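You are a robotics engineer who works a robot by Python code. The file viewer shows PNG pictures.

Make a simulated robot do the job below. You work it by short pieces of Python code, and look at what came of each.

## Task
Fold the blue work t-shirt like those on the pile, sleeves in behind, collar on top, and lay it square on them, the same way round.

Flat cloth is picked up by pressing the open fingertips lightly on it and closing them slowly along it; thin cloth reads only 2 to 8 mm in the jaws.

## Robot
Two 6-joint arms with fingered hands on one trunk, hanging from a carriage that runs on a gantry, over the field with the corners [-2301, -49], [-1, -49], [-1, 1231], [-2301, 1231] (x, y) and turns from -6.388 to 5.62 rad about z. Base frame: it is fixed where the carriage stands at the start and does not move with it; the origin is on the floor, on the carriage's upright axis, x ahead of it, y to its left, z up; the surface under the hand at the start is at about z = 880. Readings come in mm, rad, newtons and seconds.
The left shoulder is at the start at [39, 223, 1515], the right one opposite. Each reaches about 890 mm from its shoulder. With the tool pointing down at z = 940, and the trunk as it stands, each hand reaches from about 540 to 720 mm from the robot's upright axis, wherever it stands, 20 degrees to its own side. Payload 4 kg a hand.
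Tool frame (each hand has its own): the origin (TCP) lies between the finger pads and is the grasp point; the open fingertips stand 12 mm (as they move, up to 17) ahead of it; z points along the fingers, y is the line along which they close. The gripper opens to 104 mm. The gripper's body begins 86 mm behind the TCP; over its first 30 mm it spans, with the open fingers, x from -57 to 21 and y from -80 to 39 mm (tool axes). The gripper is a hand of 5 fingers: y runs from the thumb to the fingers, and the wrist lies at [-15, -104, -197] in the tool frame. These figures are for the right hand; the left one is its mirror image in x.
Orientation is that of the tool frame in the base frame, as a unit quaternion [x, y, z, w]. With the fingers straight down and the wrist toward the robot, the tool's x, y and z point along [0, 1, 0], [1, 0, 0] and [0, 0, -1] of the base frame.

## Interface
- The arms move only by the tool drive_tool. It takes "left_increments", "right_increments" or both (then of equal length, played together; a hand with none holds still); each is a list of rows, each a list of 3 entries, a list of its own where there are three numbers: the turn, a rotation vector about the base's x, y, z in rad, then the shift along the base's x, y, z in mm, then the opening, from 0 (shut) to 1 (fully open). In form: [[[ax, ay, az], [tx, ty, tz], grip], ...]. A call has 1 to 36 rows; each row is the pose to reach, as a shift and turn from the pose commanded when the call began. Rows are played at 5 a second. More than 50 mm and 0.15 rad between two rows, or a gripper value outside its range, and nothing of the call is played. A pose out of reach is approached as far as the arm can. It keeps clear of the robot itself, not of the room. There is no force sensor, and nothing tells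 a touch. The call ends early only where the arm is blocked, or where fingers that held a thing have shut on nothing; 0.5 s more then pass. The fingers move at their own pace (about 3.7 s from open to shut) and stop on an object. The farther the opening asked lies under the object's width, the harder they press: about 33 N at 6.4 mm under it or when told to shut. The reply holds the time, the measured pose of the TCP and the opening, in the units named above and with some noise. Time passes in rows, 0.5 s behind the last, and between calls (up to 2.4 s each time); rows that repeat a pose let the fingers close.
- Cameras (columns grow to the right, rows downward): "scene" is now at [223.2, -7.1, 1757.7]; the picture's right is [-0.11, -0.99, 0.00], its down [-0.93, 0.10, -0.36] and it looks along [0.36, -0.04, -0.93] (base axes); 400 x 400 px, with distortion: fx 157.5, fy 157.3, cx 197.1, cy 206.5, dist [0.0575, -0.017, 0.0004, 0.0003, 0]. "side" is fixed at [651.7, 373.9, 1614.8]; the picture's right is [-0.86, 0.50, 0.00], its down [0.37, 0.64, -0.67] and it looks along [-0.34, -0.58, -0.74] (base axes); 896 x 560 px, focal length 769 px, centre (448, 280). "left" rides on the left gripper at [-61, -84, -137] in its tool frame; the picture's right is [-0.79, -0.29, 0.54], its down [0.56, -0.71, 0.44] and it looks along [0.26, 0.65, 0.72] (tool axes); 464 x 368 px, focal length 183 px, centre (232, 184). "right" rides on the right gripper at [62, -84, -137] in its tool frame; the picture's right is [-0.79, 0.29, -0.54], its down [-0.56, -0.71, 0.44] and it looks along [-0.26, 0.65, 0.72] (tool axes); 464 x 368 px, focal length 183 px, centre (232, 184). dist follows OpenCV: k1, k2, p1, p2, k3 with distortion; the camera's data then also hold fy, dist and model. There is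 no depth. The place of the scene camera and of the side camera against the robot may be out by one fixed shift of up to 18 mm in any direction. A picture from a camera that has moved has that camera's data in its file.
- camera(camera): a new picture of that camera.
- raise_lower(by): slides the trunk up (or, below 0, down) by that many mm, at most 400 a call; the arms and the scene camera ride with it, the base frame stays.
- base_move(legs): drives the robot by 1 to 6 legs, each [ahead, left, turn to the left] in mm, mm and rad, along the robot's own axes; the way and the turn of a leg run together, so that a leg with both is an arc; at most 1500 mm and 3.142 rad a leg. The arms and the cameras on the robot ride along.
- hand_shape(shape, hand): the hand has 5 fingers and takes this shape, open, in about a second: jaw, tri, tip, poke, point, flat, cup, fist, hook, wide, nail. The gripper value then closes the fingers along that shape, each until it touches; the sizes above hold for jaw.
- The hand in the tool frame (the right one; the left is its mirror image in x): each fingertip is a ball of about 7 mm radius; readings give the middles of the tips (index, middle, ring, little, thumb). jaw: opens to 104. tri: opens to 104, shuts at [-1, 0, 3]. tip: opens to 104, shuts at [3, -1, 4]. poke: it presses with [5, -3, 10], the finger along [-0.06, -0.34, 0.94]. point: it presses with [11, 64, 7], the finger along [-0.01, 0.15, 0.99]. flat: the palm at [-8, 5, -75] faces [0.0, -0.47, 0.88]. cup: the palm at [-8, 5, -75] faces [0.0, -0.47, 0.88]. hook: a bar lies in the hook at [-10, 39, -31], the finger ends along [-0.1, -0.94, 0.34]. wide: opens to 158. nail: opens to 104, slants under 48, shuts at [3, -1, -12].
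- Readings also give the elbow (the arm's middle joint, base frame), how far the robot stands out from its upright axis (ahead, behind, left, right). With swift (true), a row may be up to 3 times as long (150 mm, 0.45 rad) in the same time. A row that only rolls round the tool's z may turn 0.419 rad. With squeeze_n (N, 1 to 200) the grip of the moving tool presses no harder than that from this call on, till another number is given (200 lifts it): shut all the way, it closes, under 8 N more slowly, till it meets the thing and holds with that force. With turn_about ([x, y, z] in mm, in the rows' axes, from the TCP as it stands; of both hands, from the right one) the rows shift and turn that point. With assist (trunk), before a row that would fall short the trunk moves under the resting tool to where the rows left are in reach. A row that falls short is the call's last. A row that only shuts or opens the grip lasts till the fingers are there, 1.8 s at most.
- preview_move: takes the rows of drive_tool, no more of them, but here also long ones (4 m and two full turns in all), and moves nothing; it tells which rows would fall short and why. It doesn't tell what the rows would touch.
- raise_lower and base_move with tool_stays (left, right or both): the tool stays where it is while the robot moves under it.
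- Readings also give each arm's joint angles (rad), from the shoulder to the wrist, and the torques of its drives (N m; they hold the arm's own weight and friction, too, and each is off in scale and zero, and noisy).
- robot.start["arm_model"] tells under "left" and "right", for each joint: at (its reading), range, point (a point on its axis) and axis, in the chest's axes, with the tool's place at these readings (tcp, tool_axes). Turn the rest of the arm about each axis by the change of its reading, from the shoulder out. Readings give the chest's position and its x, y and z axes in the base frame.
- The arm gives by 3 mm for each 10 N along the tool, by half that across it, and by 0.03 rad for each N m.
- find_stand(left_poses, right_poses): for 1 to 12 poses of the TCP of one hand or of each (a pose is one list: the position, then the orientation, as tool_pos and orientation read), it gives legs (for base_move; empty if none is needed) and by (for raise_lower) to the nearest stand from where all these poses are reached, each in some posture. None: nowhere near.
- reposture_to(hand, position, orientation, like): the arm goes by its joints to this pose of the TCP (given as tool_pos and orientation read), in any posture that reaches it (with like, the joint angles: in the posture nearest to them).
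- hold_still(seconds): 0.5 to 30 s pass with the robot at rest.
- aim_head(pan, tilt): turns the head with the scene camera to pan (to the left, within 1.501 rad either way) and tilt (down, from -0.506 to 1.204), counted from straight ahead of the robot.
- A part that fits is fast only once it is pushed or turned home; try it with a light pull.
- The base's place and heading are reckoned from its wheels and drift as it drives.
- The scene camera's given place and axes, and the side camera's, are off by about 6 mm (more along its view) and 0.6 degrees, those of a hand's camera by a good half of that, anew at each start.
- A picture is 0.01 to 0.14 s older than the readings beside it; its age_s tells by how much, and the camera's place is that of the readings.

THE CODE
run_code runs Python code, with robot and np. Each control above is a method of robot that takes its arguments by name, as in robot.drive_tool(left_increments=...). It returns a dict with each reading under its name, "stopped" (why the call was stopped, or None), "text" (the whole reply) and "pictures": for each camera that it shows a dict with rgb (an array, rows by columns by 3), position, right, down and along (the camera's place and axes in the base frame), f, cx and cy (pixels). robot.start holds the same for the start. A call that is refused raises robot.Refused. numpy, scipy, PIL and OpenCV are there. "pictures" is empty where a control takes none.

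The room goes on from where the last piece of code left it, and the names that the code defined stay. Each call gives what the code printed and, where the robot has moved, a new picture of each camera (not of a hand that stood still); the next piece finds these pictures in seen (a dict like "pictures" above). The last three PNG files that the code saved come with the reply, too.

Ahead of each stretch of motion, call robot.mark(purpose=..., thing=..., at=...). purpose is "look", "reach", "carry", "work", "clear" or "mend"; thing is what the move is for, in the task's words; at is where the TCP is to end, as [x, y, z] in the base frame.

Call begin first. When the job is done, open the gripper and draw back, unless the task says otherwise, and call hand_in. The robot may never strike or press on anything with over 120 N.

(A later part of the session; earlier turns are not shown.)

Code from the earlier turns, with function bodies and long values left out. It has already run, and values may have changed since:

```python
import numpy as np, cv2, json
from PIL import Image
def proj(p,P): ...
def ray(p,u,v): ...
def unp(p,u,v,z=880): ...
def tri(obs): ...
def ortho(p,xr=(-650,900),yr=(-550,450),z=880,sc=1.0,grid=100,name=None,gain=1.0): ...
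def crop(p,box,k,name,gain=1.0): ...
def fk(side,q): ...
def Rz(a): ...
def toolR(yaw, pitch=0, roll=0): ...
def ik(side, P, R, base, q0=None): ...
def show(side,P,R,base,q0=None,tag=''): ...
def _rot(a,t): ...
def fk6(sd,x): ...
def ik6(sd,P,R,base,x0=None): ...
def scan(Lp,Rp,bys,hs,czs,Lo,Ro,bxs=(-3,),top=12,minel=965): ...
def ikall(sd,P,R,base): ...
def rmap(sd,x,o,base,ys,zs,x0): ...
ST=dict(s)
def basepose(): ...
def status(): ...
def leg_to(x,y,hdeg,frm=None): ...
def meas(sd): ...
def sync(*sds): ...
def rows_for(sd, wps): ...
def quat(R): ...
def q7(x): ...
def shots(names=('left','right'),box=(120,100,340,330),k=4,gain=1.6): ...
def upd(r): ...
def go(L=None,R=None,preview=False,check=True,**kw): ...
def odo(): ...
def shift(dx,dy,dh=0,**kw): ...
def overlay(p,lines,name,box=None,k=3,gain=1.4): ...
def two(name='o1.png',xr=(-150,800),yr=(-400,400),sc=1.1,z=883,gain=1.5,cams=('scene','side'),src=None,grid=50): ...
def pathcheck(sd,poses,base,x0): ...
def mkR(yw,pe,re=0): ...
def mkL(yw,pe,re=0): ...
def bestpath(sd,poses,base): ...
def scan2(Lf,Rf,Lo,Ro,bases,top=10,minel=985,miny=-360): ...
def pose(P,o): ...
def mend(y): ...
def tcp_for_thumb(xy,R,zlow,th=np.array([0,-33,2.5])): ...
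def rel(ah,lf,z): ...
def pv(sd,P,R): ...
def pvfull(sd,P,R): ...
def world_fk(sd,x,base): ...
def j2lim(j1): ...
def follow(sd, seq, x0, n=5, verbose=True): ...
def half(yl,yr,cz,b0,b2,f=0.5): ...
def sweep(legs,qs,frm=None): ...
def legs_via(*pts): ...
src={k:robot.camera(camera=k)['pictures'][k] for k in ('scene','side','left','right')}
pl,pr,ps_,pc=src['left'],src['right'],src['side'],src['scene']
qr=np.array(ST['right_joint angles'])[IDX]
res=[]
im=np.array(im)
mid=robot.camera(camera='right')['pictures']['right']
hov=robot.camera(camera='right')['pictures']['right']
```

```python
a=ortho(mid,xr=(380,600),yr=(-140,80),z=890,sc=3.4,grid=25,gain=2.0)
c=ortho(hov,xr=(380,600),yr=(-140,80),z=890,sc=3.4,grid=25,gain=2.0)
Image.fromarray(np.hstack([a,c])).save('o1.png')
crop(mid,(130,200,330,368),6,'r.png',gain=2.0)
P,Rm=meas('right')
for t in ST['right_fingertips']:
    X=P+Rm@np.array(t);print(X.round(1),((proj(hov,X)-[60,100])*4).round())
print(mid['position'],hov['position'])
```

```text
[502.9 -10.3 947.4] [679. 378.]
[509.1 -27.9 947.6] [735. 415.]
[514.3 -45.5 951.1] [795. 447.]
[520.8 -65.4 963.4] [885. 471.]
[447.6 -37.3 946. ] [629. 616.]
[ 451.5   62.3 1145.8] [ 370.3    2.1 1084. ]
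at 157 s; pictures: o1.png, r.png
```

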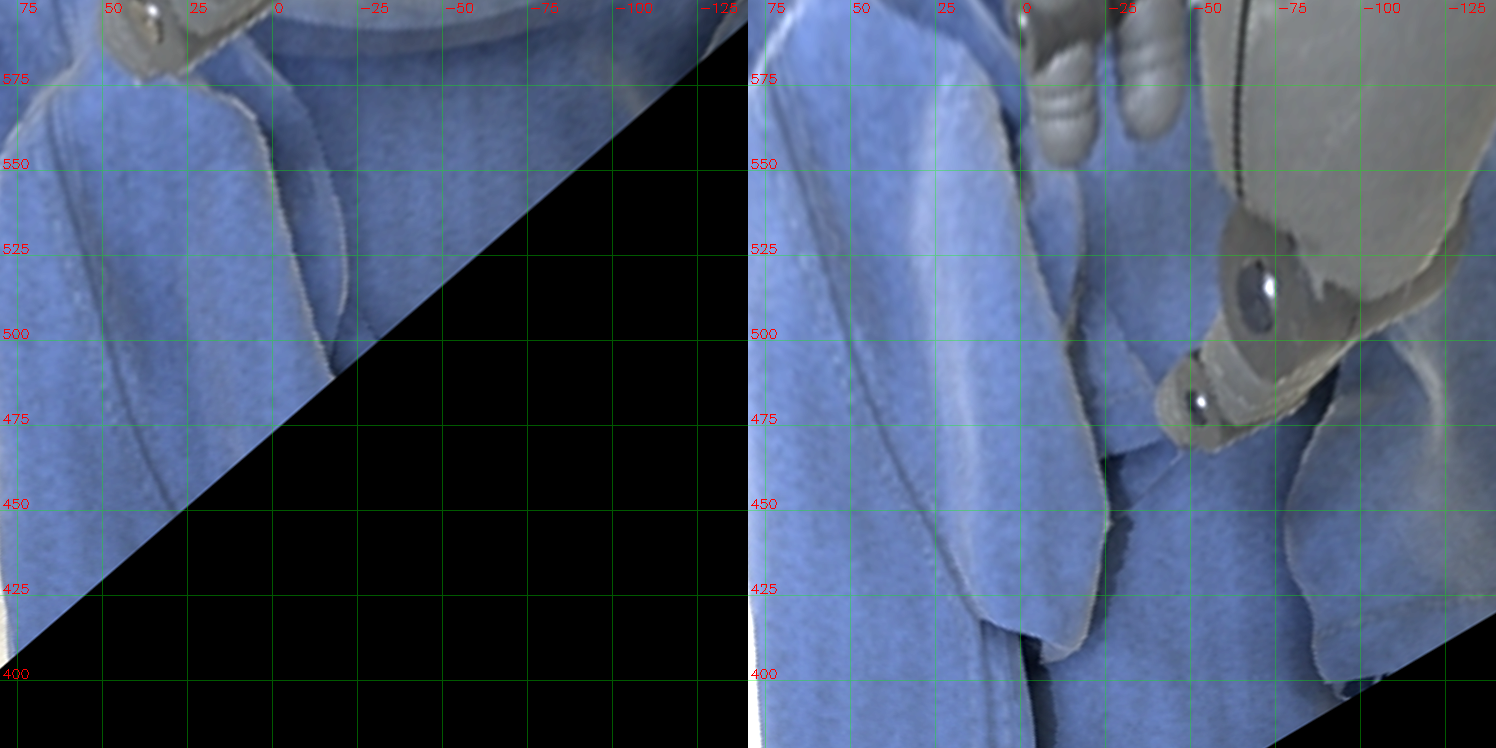

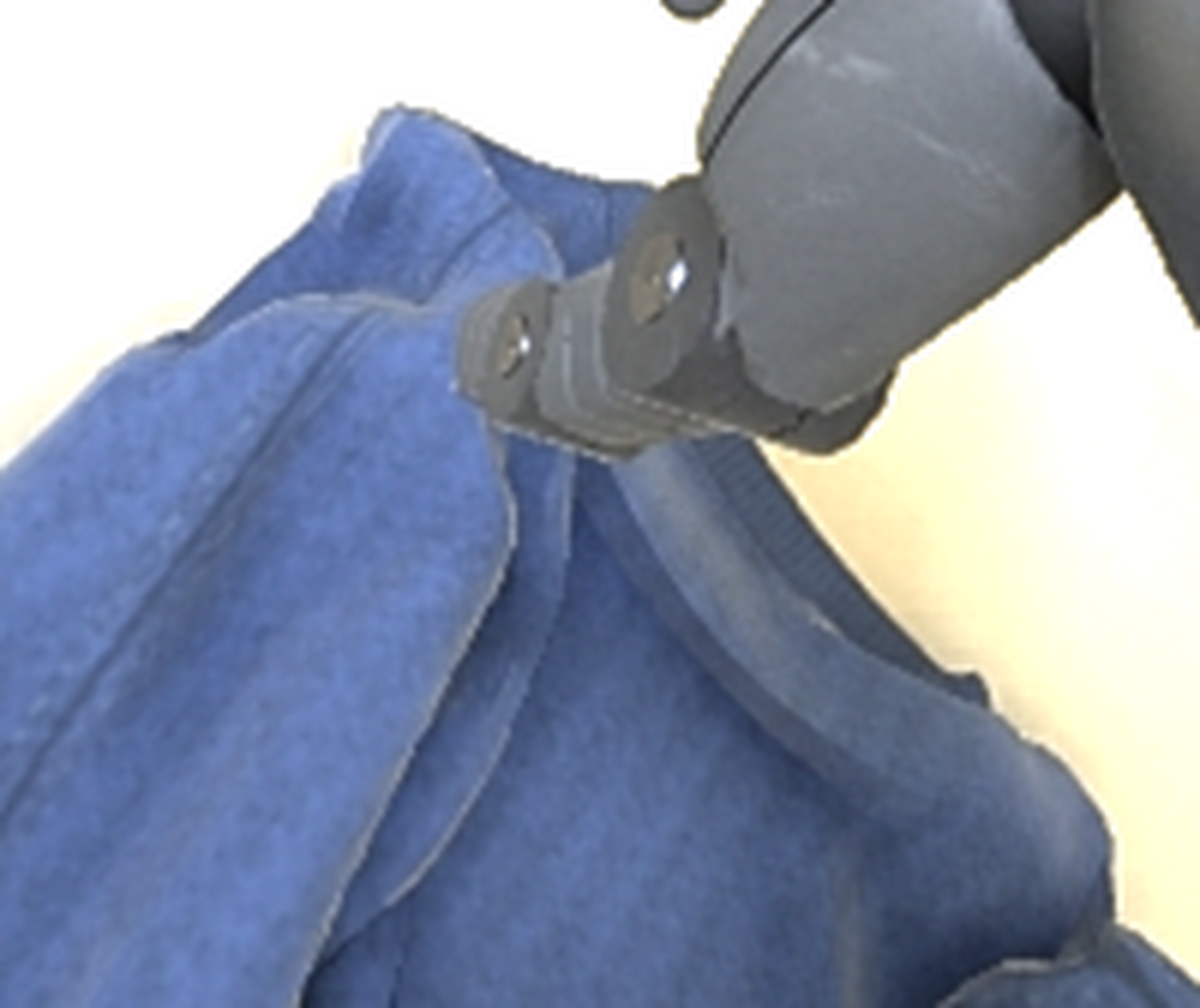

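```python
robot.mark(purpose='mend',thing='tip of the tucked-under sleeve',at=[478,-32,896])
Rp=toolR(13,1.5,3)
r=go(R=[(3,[478,-36,912],toolR(14,1.5,3),0.44),(5,[478,-32,896],Rp,0.44),(14,[478,-32,896],toolR(13,4,3),0.0),(17,[478,-32,896],toolR(13,4,3),0.0),(20,[481,-44,914],toolR(18,4,3),0.0)])
status()
shots(('right',),box=(60,100,340,340),k=4,gain=1.9)
p=robot.camera(camera='side')['pictures']['side'];crop(p,(220,300,560,560),4,'side.png',gain=1.6)
```

```text
right cmd [481. -44. 914.] meas-cmd [-0.6 -0.4  0.6] rot err [ 0.002 -0.006  0.002] open 5.0
left [571.0, 348.8, 1010.1] open 57.6 q [ 0.358 -0.119  1.655  0.065 -1.339 -0.26 ] elbow [169.0, 380.0, 1107.0] tq [14.36 -3.11  8.48 -0.62  0.72  0.08]
right [480.4, -44.4, 914.6] open 5.0 q [ 0.204  0.258  1.391 -2.475  0.995  2.566] elbow [62.0, -105.0, 1097.0] tq [17.12  4.89  5.59  1.59 -0.54 -0.07]
base [-37.3, 222.2, -0.114] chest [-38.5, 220.2, 1416.6] t 161.8
at 162 s; pictures: scene, right, side, hands.png, side.png
```

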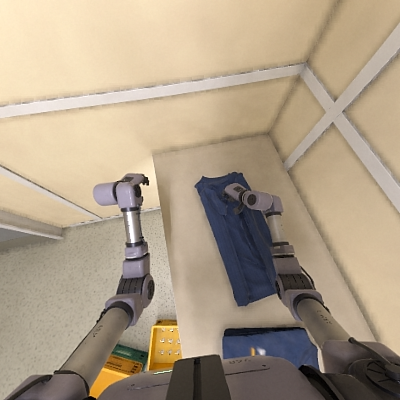

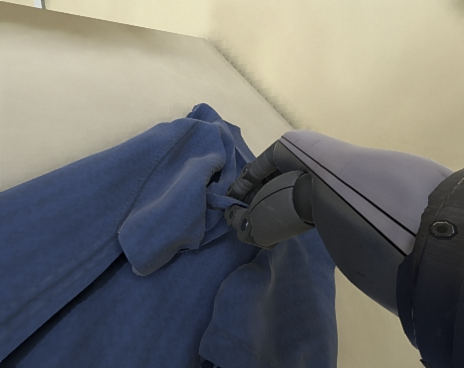

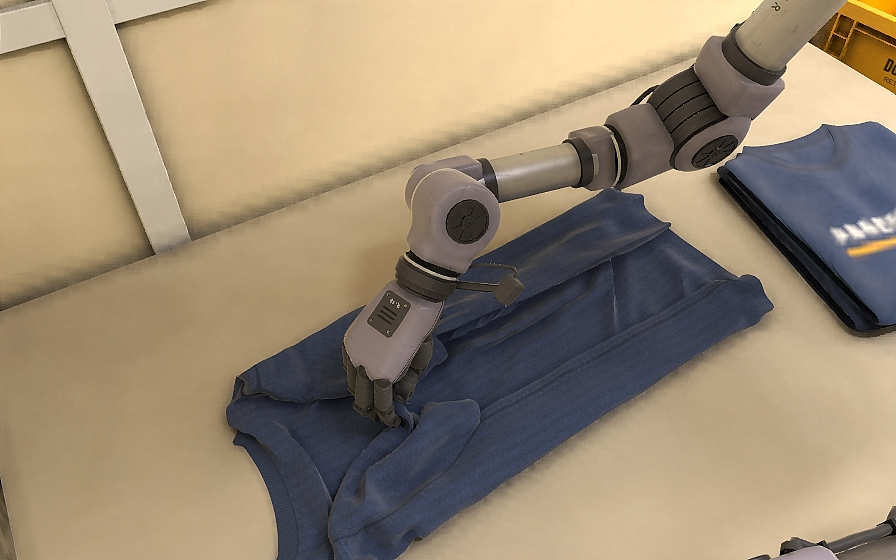

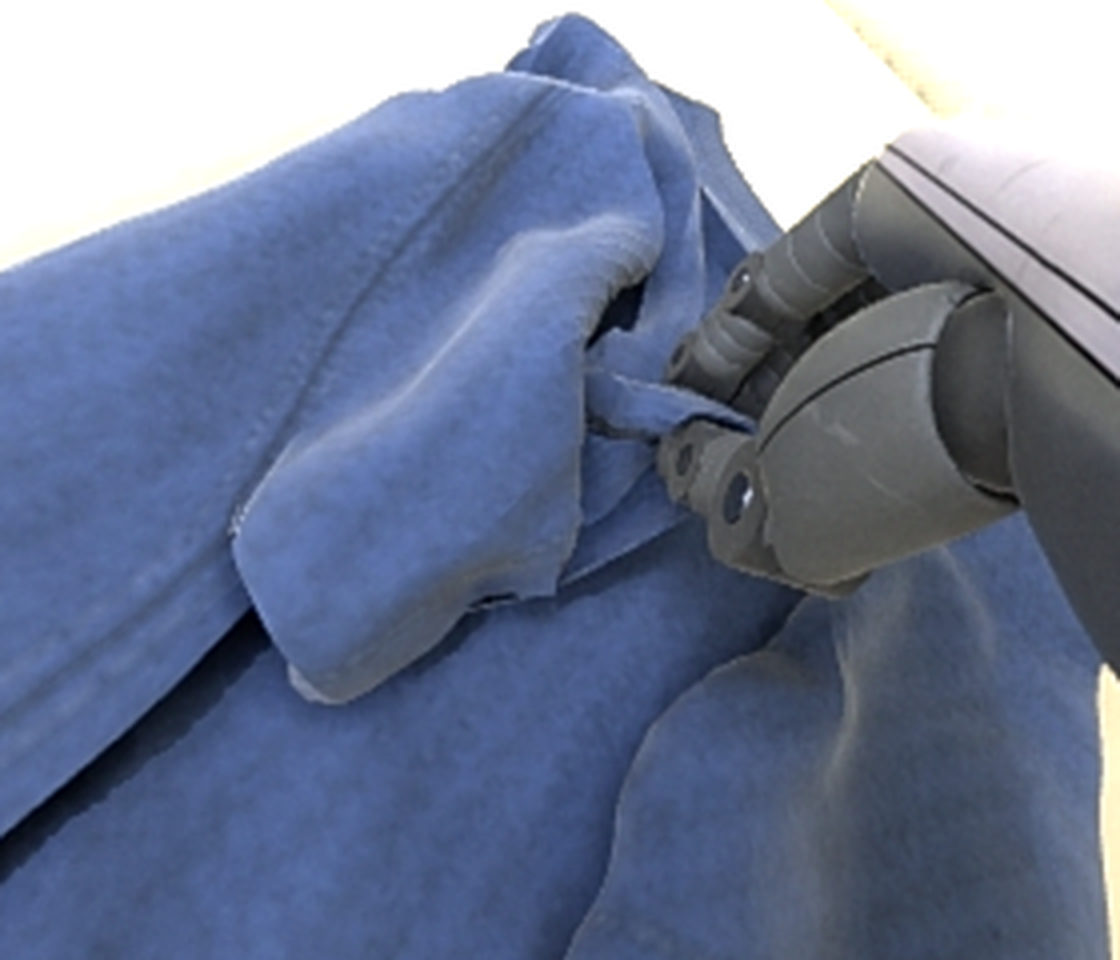

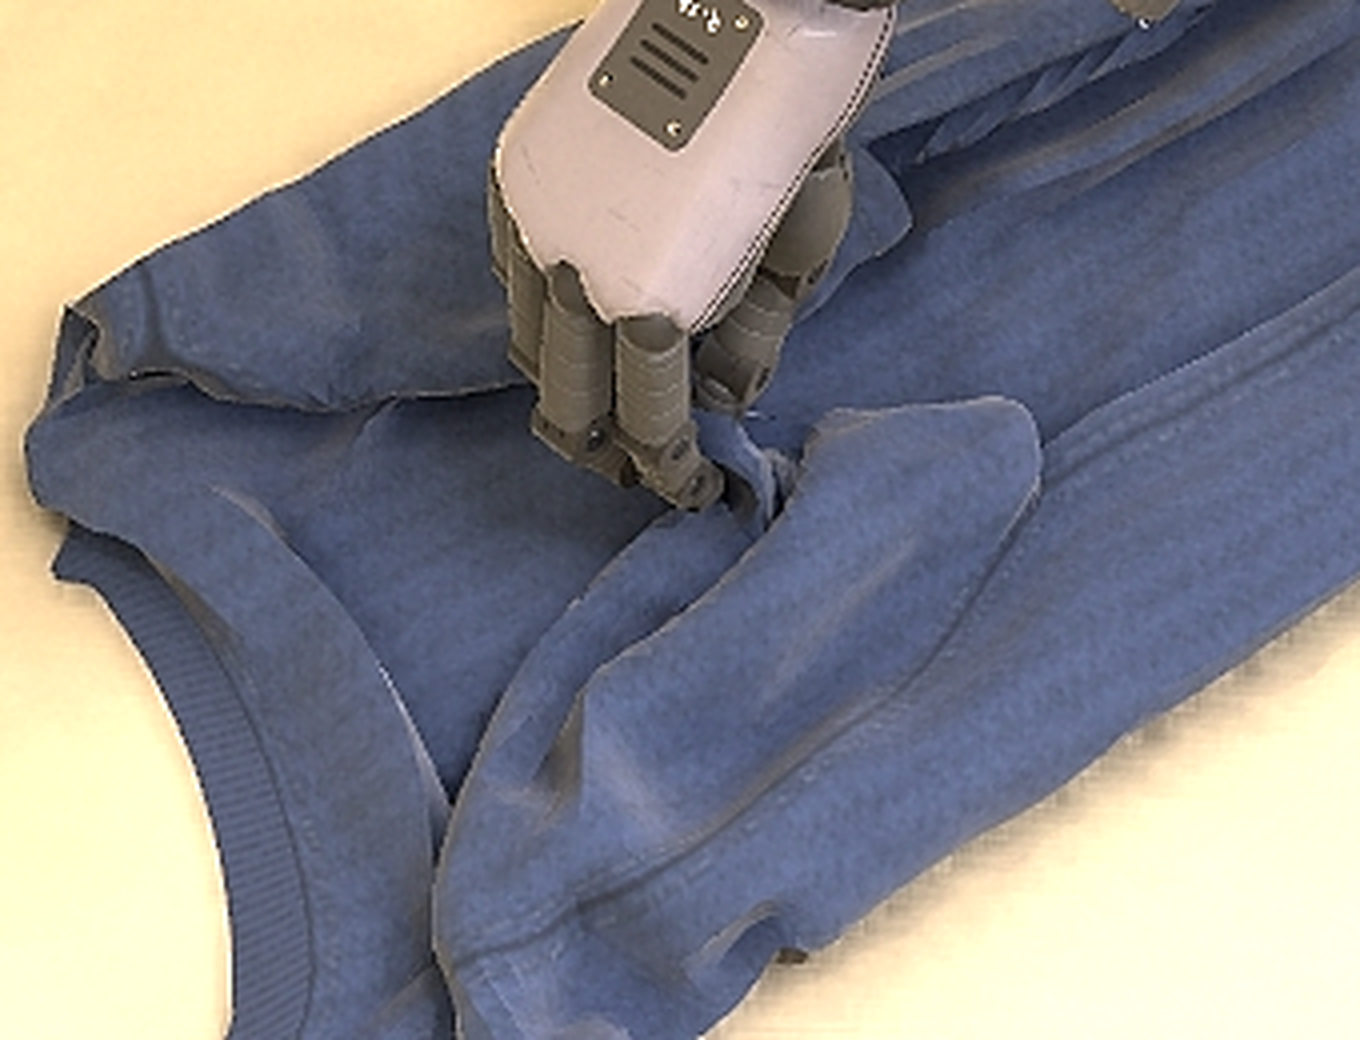

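```python
robot.mark(purpose='mend',thing='tucked-under sleeve: draw it out flat',at=[505,-100,930])
r=go(R=[(4,[492,-72,928],toolR(28,4,3),0.0),(8,[505,-100,930],toolR(40,4,3),0.0)])
status()
shots(('right',),box=(60,100,340,340),k=4,gain=1.9)
p=robot.camera(camera='side')['pictures']['side'];crop(p,(220,300,560,560),4,'side.png',gain=1.6)
```

```text
right cmd [ 505. -100.  930.] meas-cmd [-1.4 -0.6 -0.1] rot err [ 0.001 -0.004 -0.005] open 4.7
left [570.6, 348.7, 1009.9] open 57.6 q [ 0.358 -0.119  1.655  0.065 -1.339 -0.262] elbow [169.0, 379.0, 1107.0] tq [14.23 -2.76  8.71 -0.62  0.75  0.  ]
right [503.6, -100.6, 929.9] open 4.7 q [ 0.426  0.354  1.026 -2.147  1.166  1.997] elbow [122.0, -143.0, 1135.0] tq [20.42  7.82  5.62  1.73 -0.31 -0.06]
base [-37.3, 222.2, -0.114] chest [-38.7, 220.2, 1416.6] t 163.9
at 164 s; pictures: scene, right, side, hands.png, side.png
```

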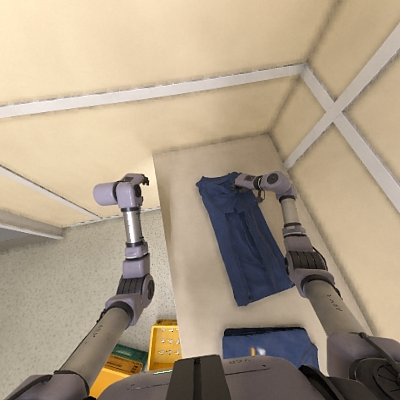

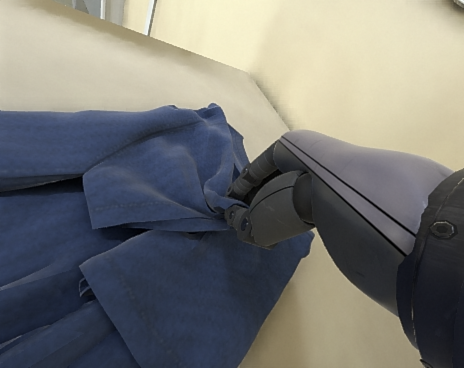

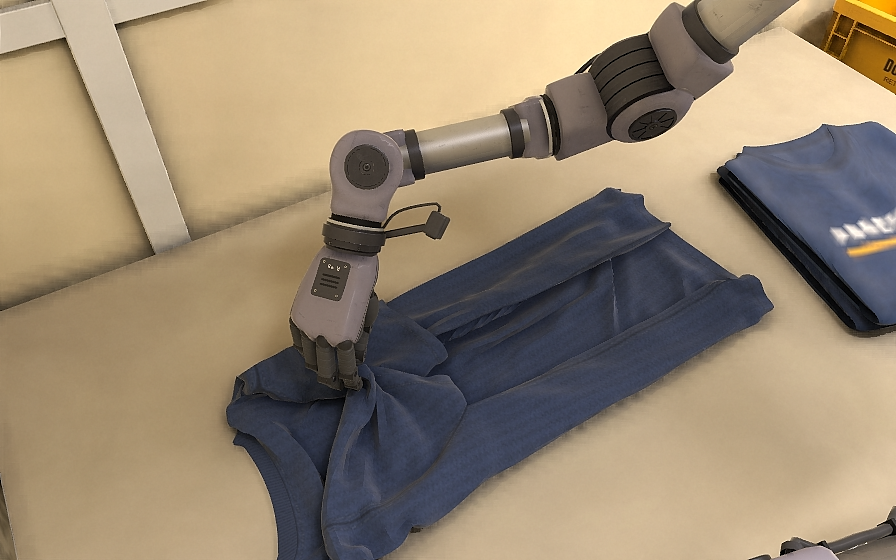

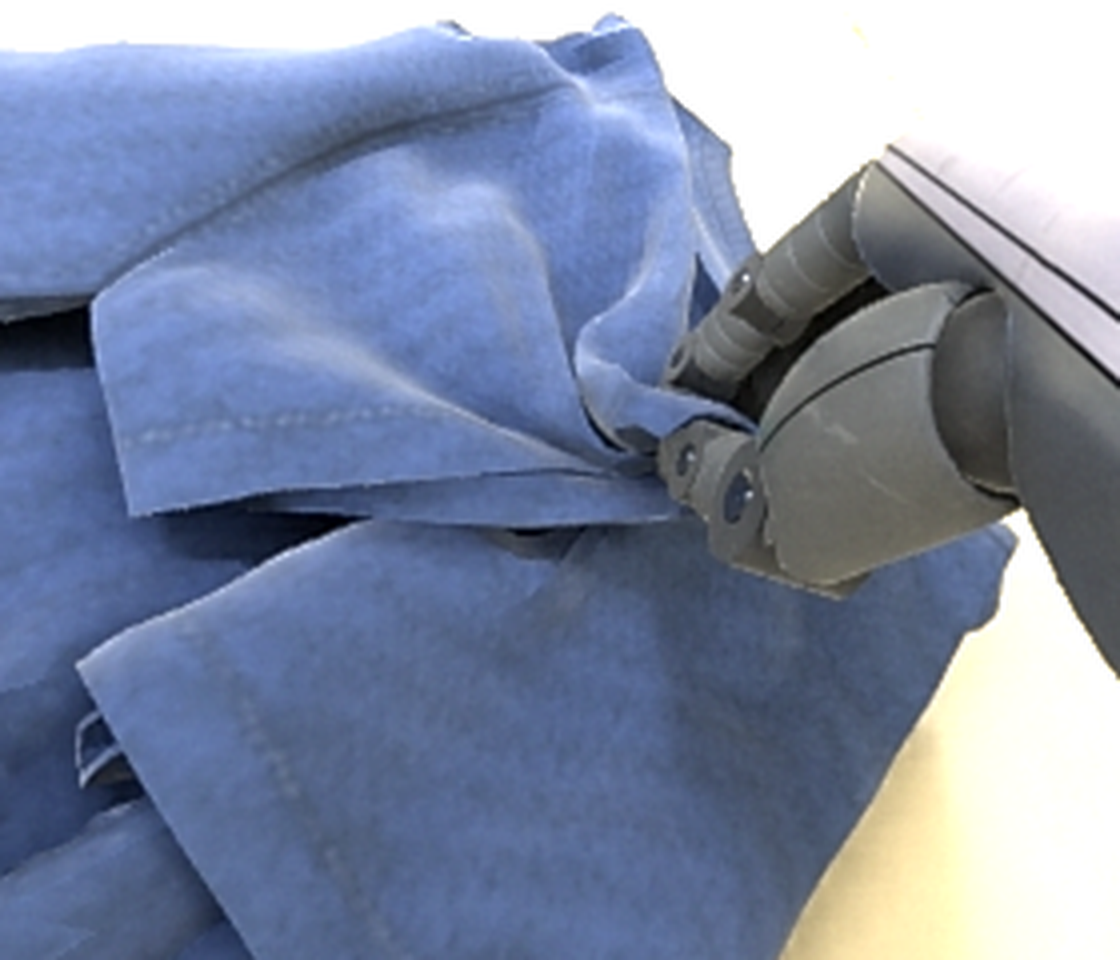

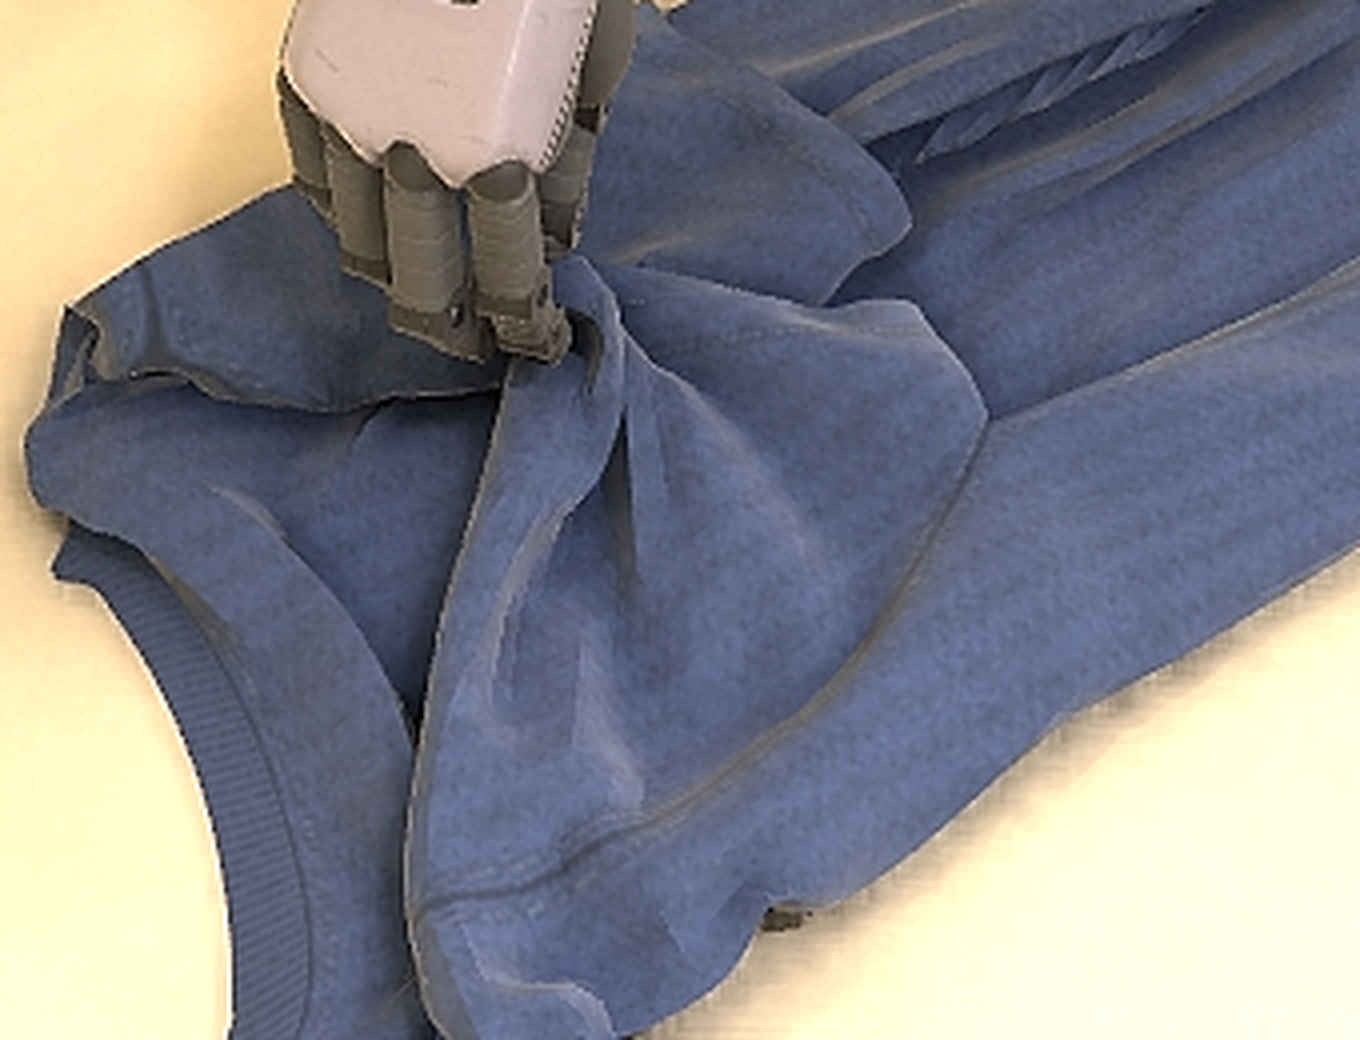

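```python
robot.mark(purpose='mend',thing='folded-back sleeve of the blue t-shirt',at=[432,-190,955])
r=go(R=[(2,[511,-101,923],toolR(40,4,3),0.0),(8,[511,-101,923],toolR(40,4,3),0.42),(12,[503,-116,962],toolR(46,4,2),0.46),(16,[450,-172,966],toolR(58,3,0),0.46),(18,[434,-188,958],toolR(62,2,0),0.46)])
status()
hov=robot.camera(camera='right')['pictures']['right']
shots(('right',),box=(60,100,340,340),k=4,gain=1.9)
p=robot.camera(camera='side')['pictures']['side'];crop(p,(220,240,560,560),4,'side.png',gain=1.6)
ortho(hov,xr=(330,560),yr=(-260,-30),z=895,sc=3.6,grid=25,gain=2.0,name='o1.png')
```

```text
right cmd [ 434. -188.  958.] meas-cmd [-0.7 -1.   0.6] rot err [ 0.002 -0.    -0.002] open 46.4
left [571.0, 348.7, 1010.1] open 57.6 q [ 0.358 -0.119  1.655  0.065 -1.339 -0.26 ] elbow [169.0, 380.0, 1107.0] tq [14.01 -3.81  9.19 -0.69  0.74 -0.01]
right [433.3, -189.0, 958.6] open 46.4 q [ 0.407  0.564  1.016 -1.943  1.459  1.595] elbow [97.0, -205.0, 1161.0] tq [19.36 12.    4.56  1.78  0.11 -0.01]
base [-37.3, 222.2, -0.114] chest [-38.5, 220.1, 1416.7] t 169.5
at 170 s; pictures: scene, right, side, hands.png, side.png, o1.png
```

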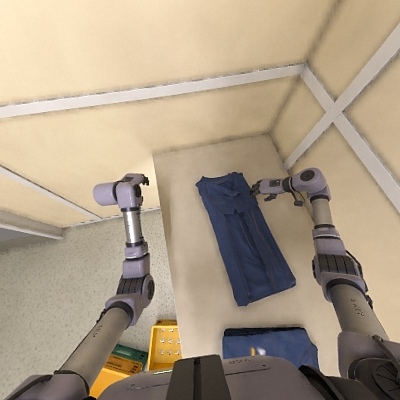

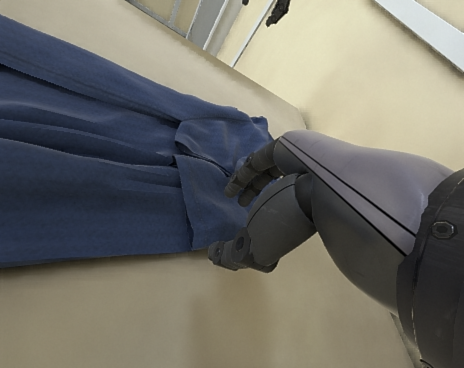

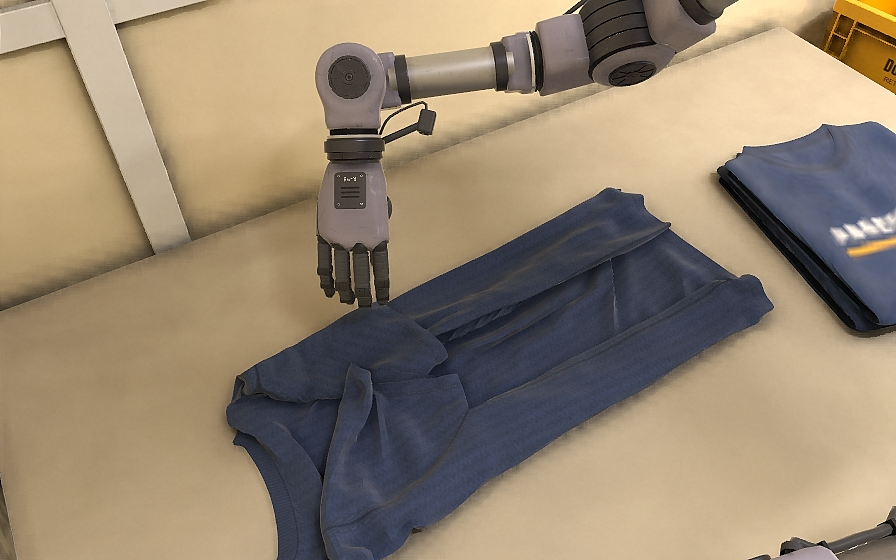

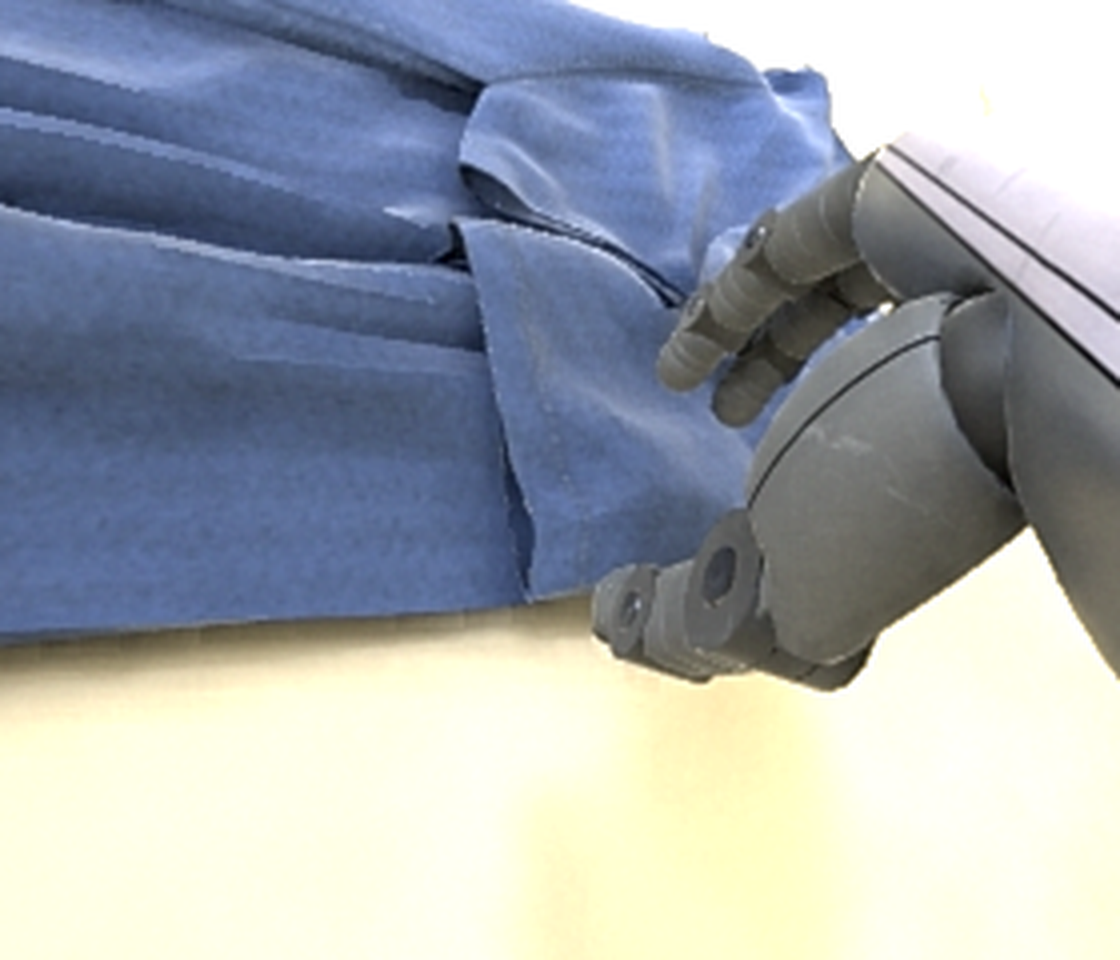

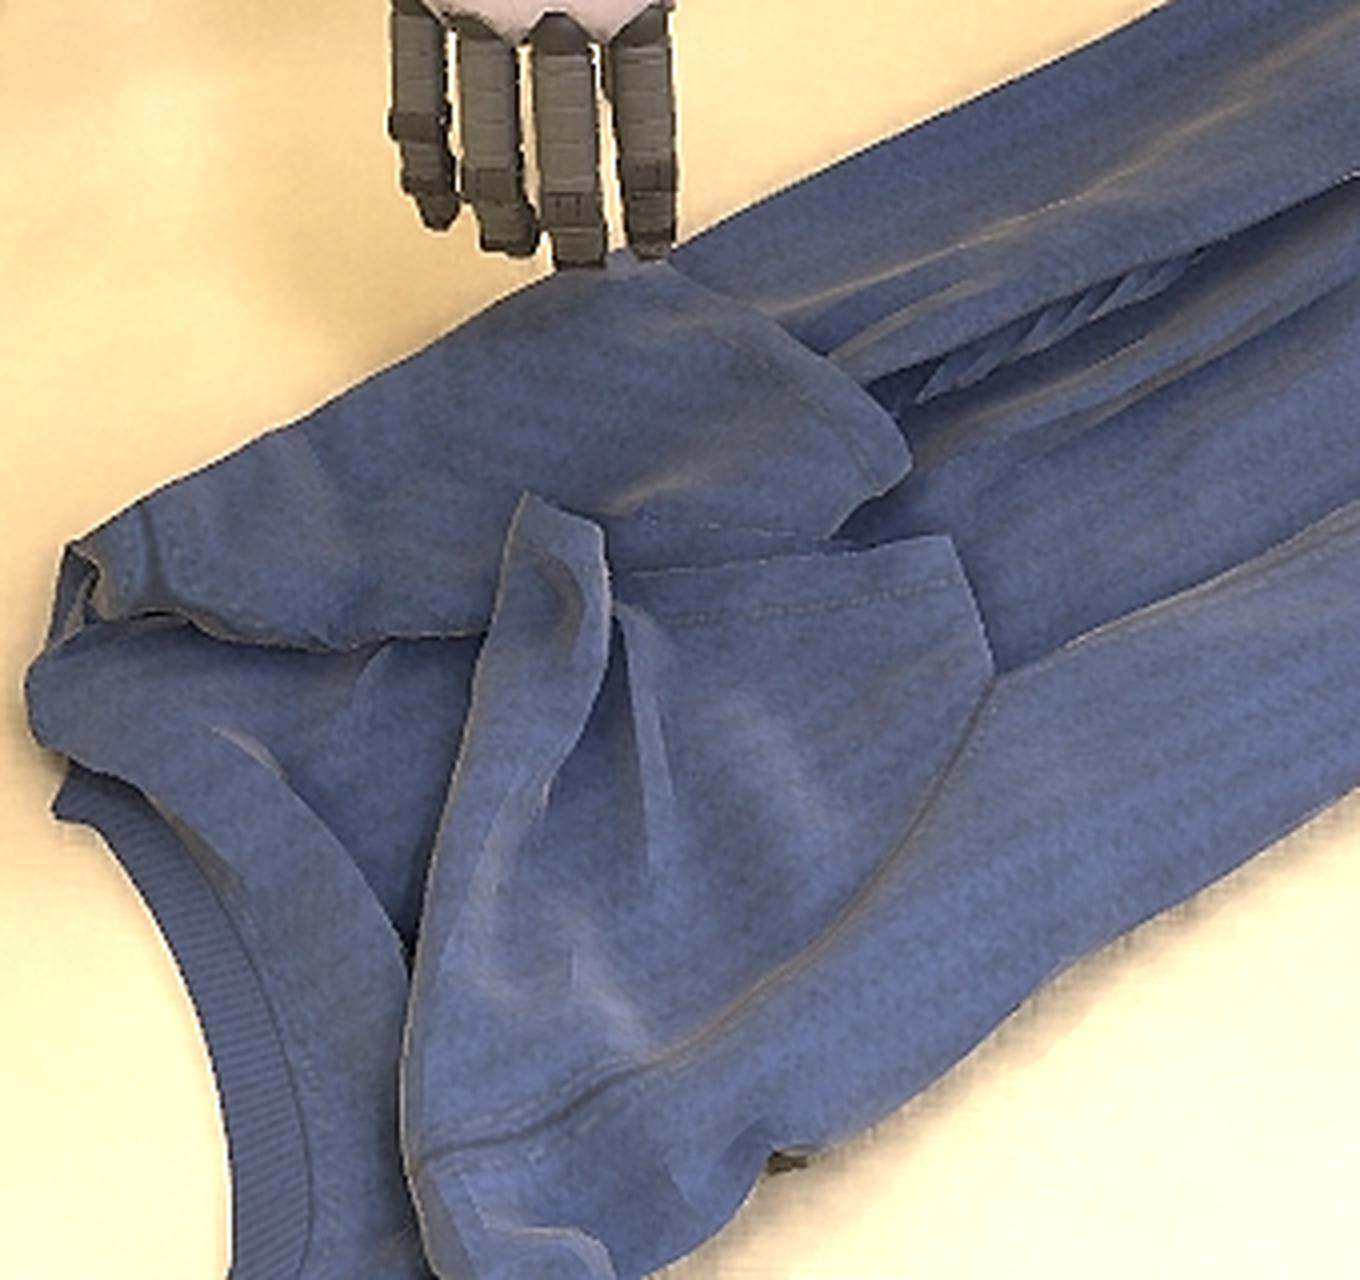

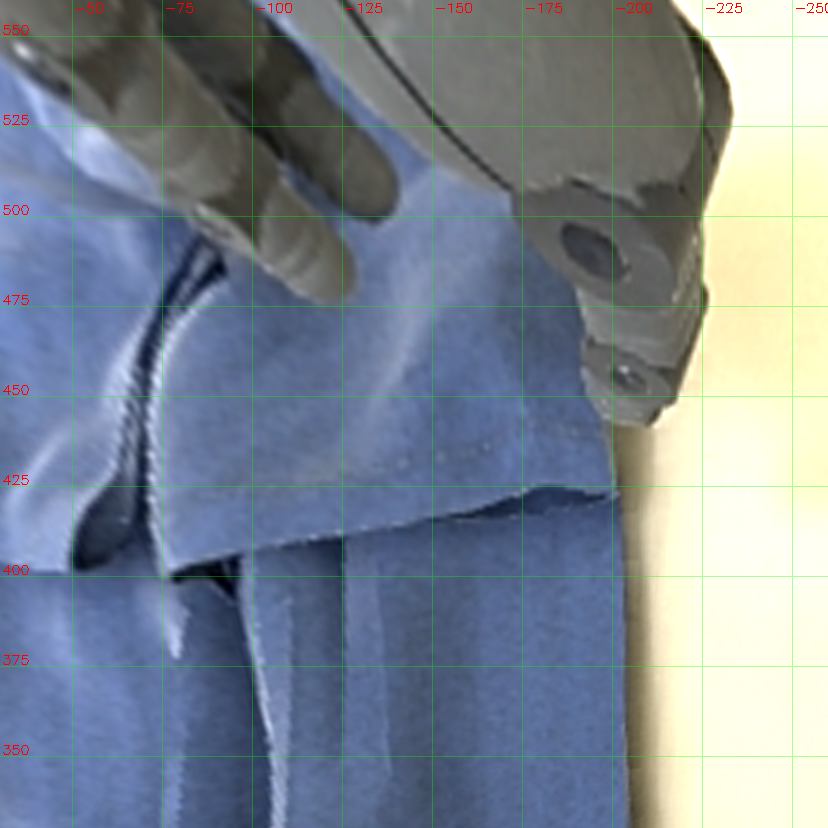

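```python
robot.mark(purpose='mend',thing='tip of the folded-back sleeve',at=[443,-194,903])
r=go(R=[(3,[446,-185,918],toolR(64,1,0),0.46),(5,[447,-184,902.5],toolR(64,0.5,0),0.46),(14,[442,-194,902.5],toolR(64,2,0),0.0),(17,[442,-194,902.5],toolR(64,2,0),0.0),(21,[444,-186,932],toolR(64,4,0),0.0)])
status()
shots(('right',),box=(60,100,340,340),k=4,gain=1.9)
p=robot.camera(camera='side')['pictures']['side'];crop(p,(220,240,560,560),4,'side.png',gain=1.6)
```

```text
right cmd [ 444. -186.  932.] meas-cmd [-1.6 -0.5 -0.1] rot err [ 0.001  0.004 -0.002] open 7.0
left [570.9, 348.8, 1010.1] open 57.6 q [ 0.358 -0.119  1.655  0.065 -1.339 -0.26 ] elbow [169.0, 380.0, 1107.0] tq [14.34 -3.15  8.94 -0.64  0.67 -0.03]
right [442.4, -186.5, 931.9] open 7.0 q [ 0.461  0.52   0.85  -1.951  1.438  1.456] elbow [115.0, -194.0, 1163.0] tq [19.62 12.33  4.84  2.02  0.18 -0.05]
base [-37.3, 222.2, -0.114] chest [-38.5, 220.2, 1416.6] t 174.2
at 175 s; pictures: scene, right, side, hands.png, side.png
```

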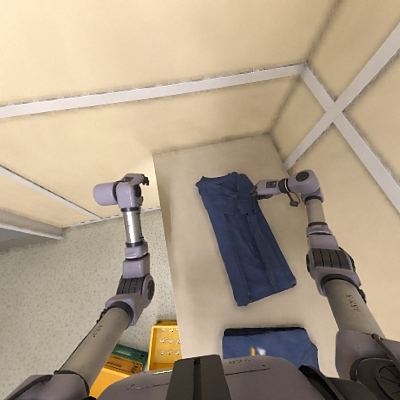

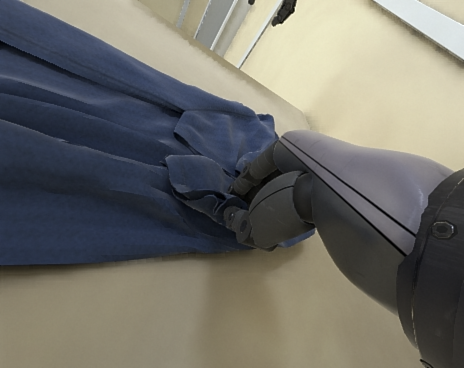

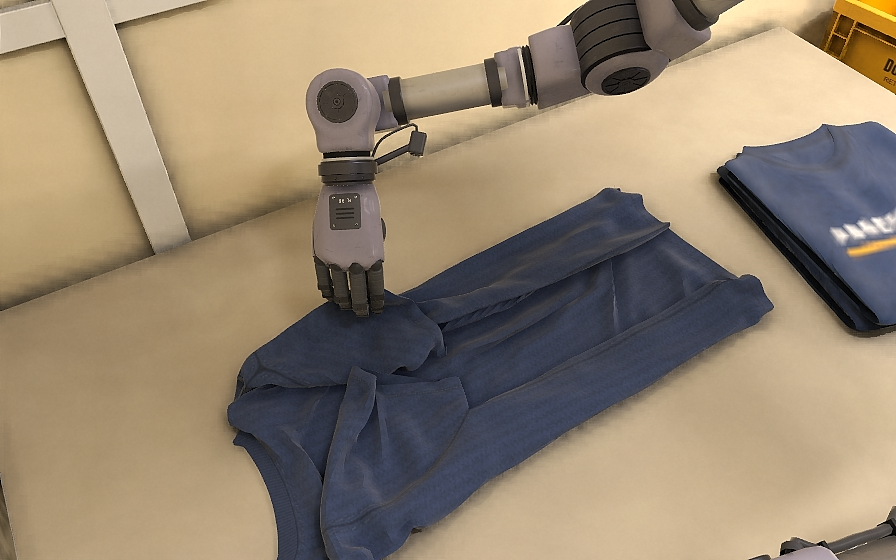

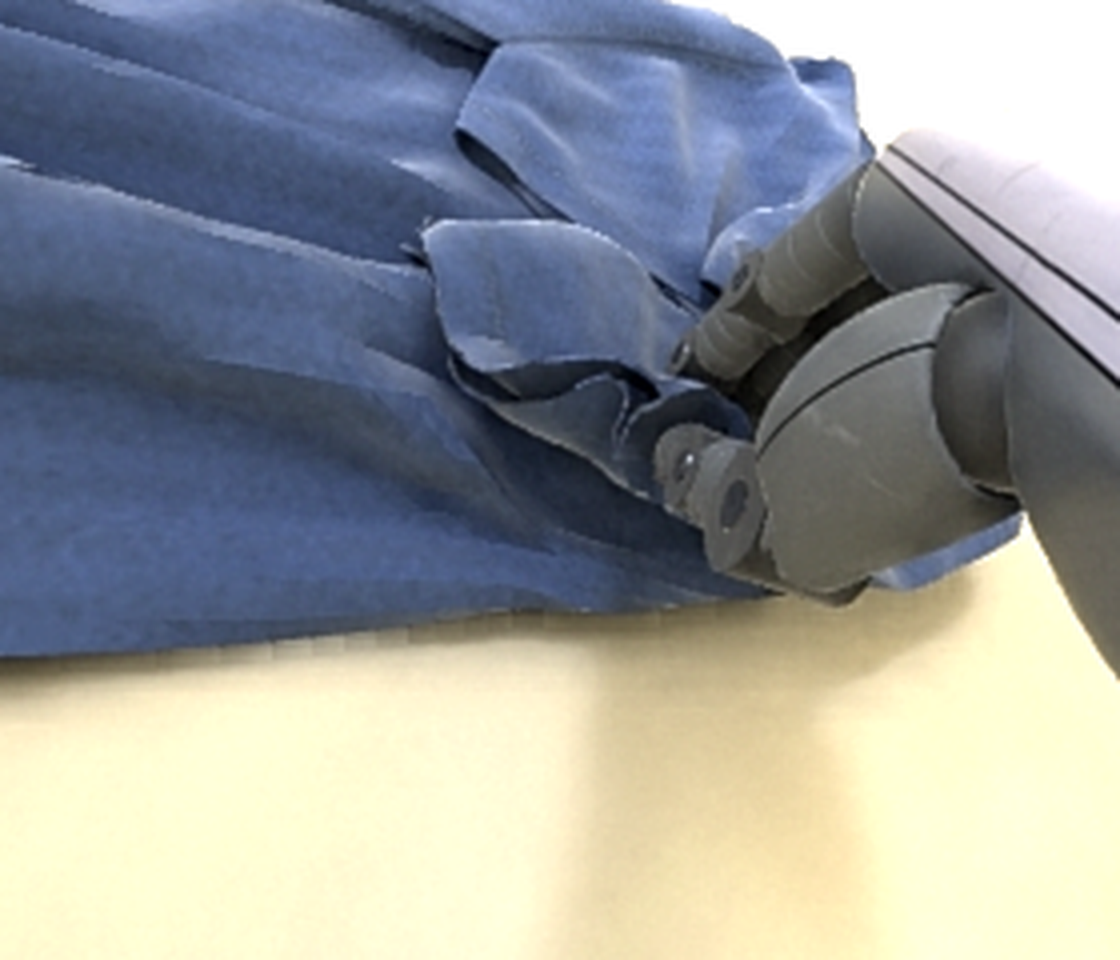

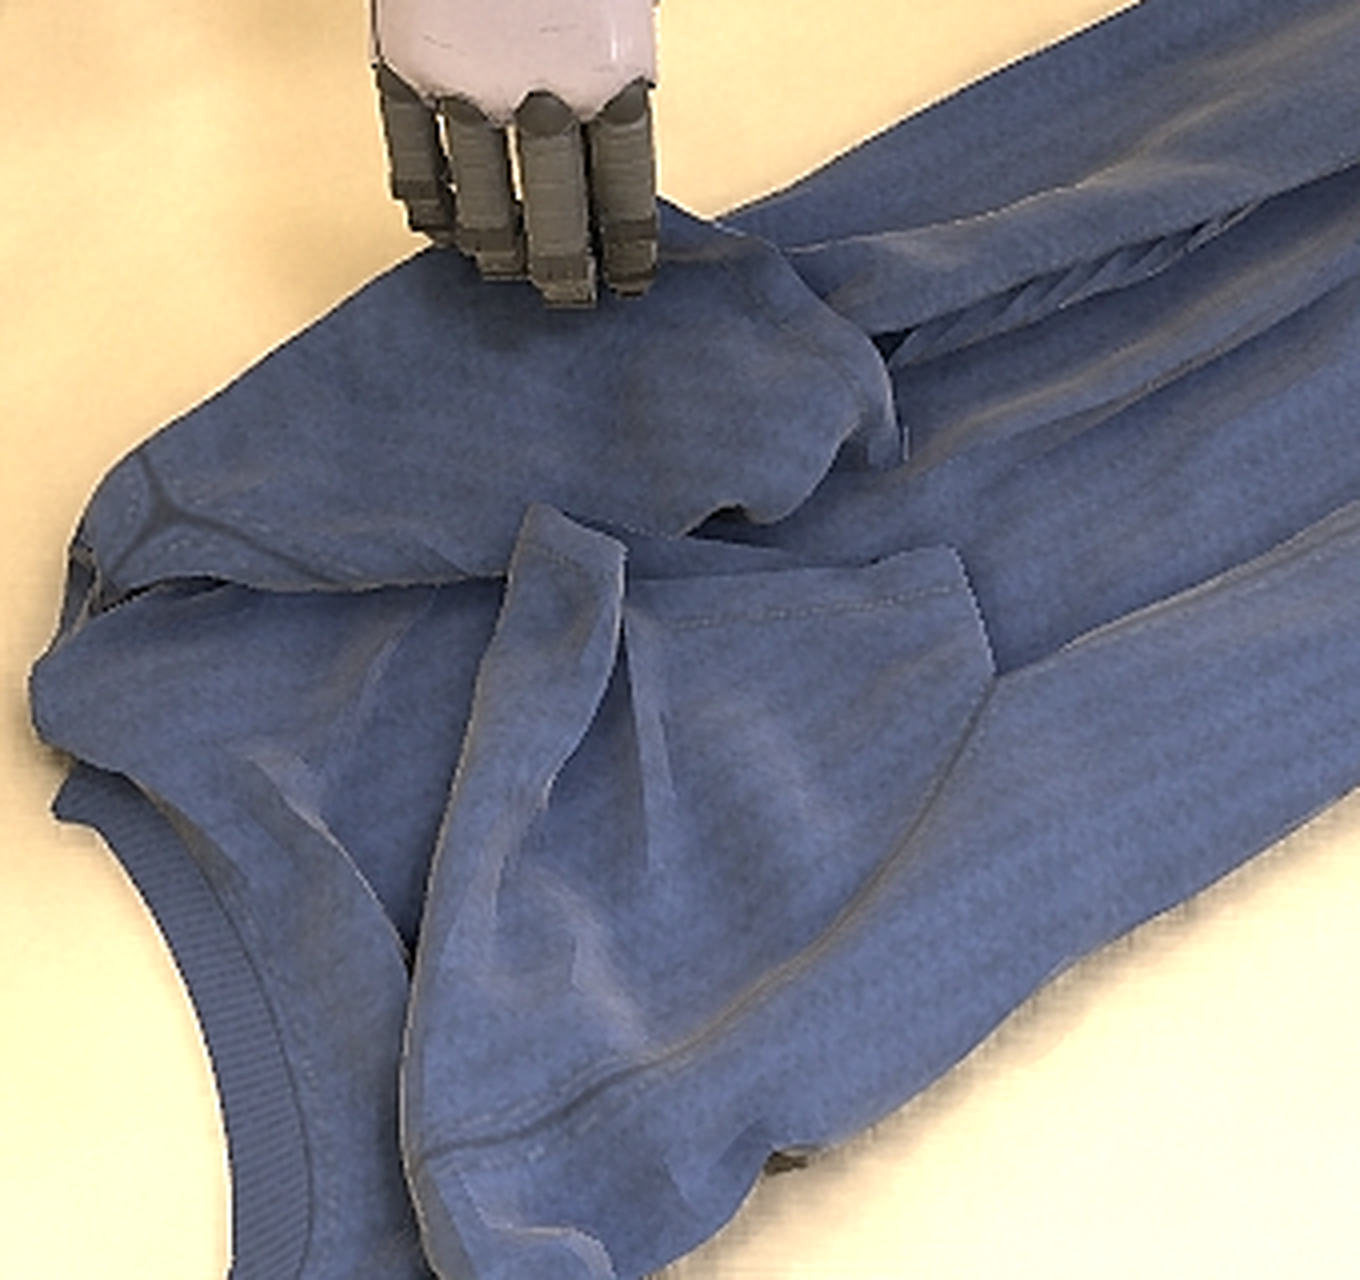

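```python
robot.mark(purpose='mend',thing='folded-back sleeve: turn it in over the back',at=[505,5,935])
r=go(R=[(3,[455,-155,965],toolR(64,4,0),0.0),(7,[474,-95,984],toolR(66,2,0),0.0)])
status()
shots(('right',),box=(60,100,340,340),k=4,gain=1.9)
p=robot.camera(camera='side')['pictures']['side'];crop(p,(220,240,560,560),4,'side.png',gain=1.6)
```

```text
right cmd [474. -95. 984.] meas-cmd [-1.1 -0.3  0.3] rot err [-0.002  0.002 -0.004] open 7.0
left [570.8, 348.5, 1010.0] open 57.6 q [ 0.358 -0.119  1.655  0.063 -1.339 -0.262] elbow [169.0, 379.0, 1107.0] tq [13.89 -2.84  9.   -0.6   0.8   0.08]
right [472.9, -95.3, 984.3] open 7.0 q [ 0.485  0.386  1.117 -2.129  1.532  1.721] elbow [135.0, -155.0, 1149.0] tq [20.97  8.24  5.15  1.97 -0.07 -0.11]
base [-37.3, 222.2, -0.114] chest [-38.7, 220.1, 1416.7] t 177.3
at 178 s; pictures: scene, right, side, hands.png, side.png
```

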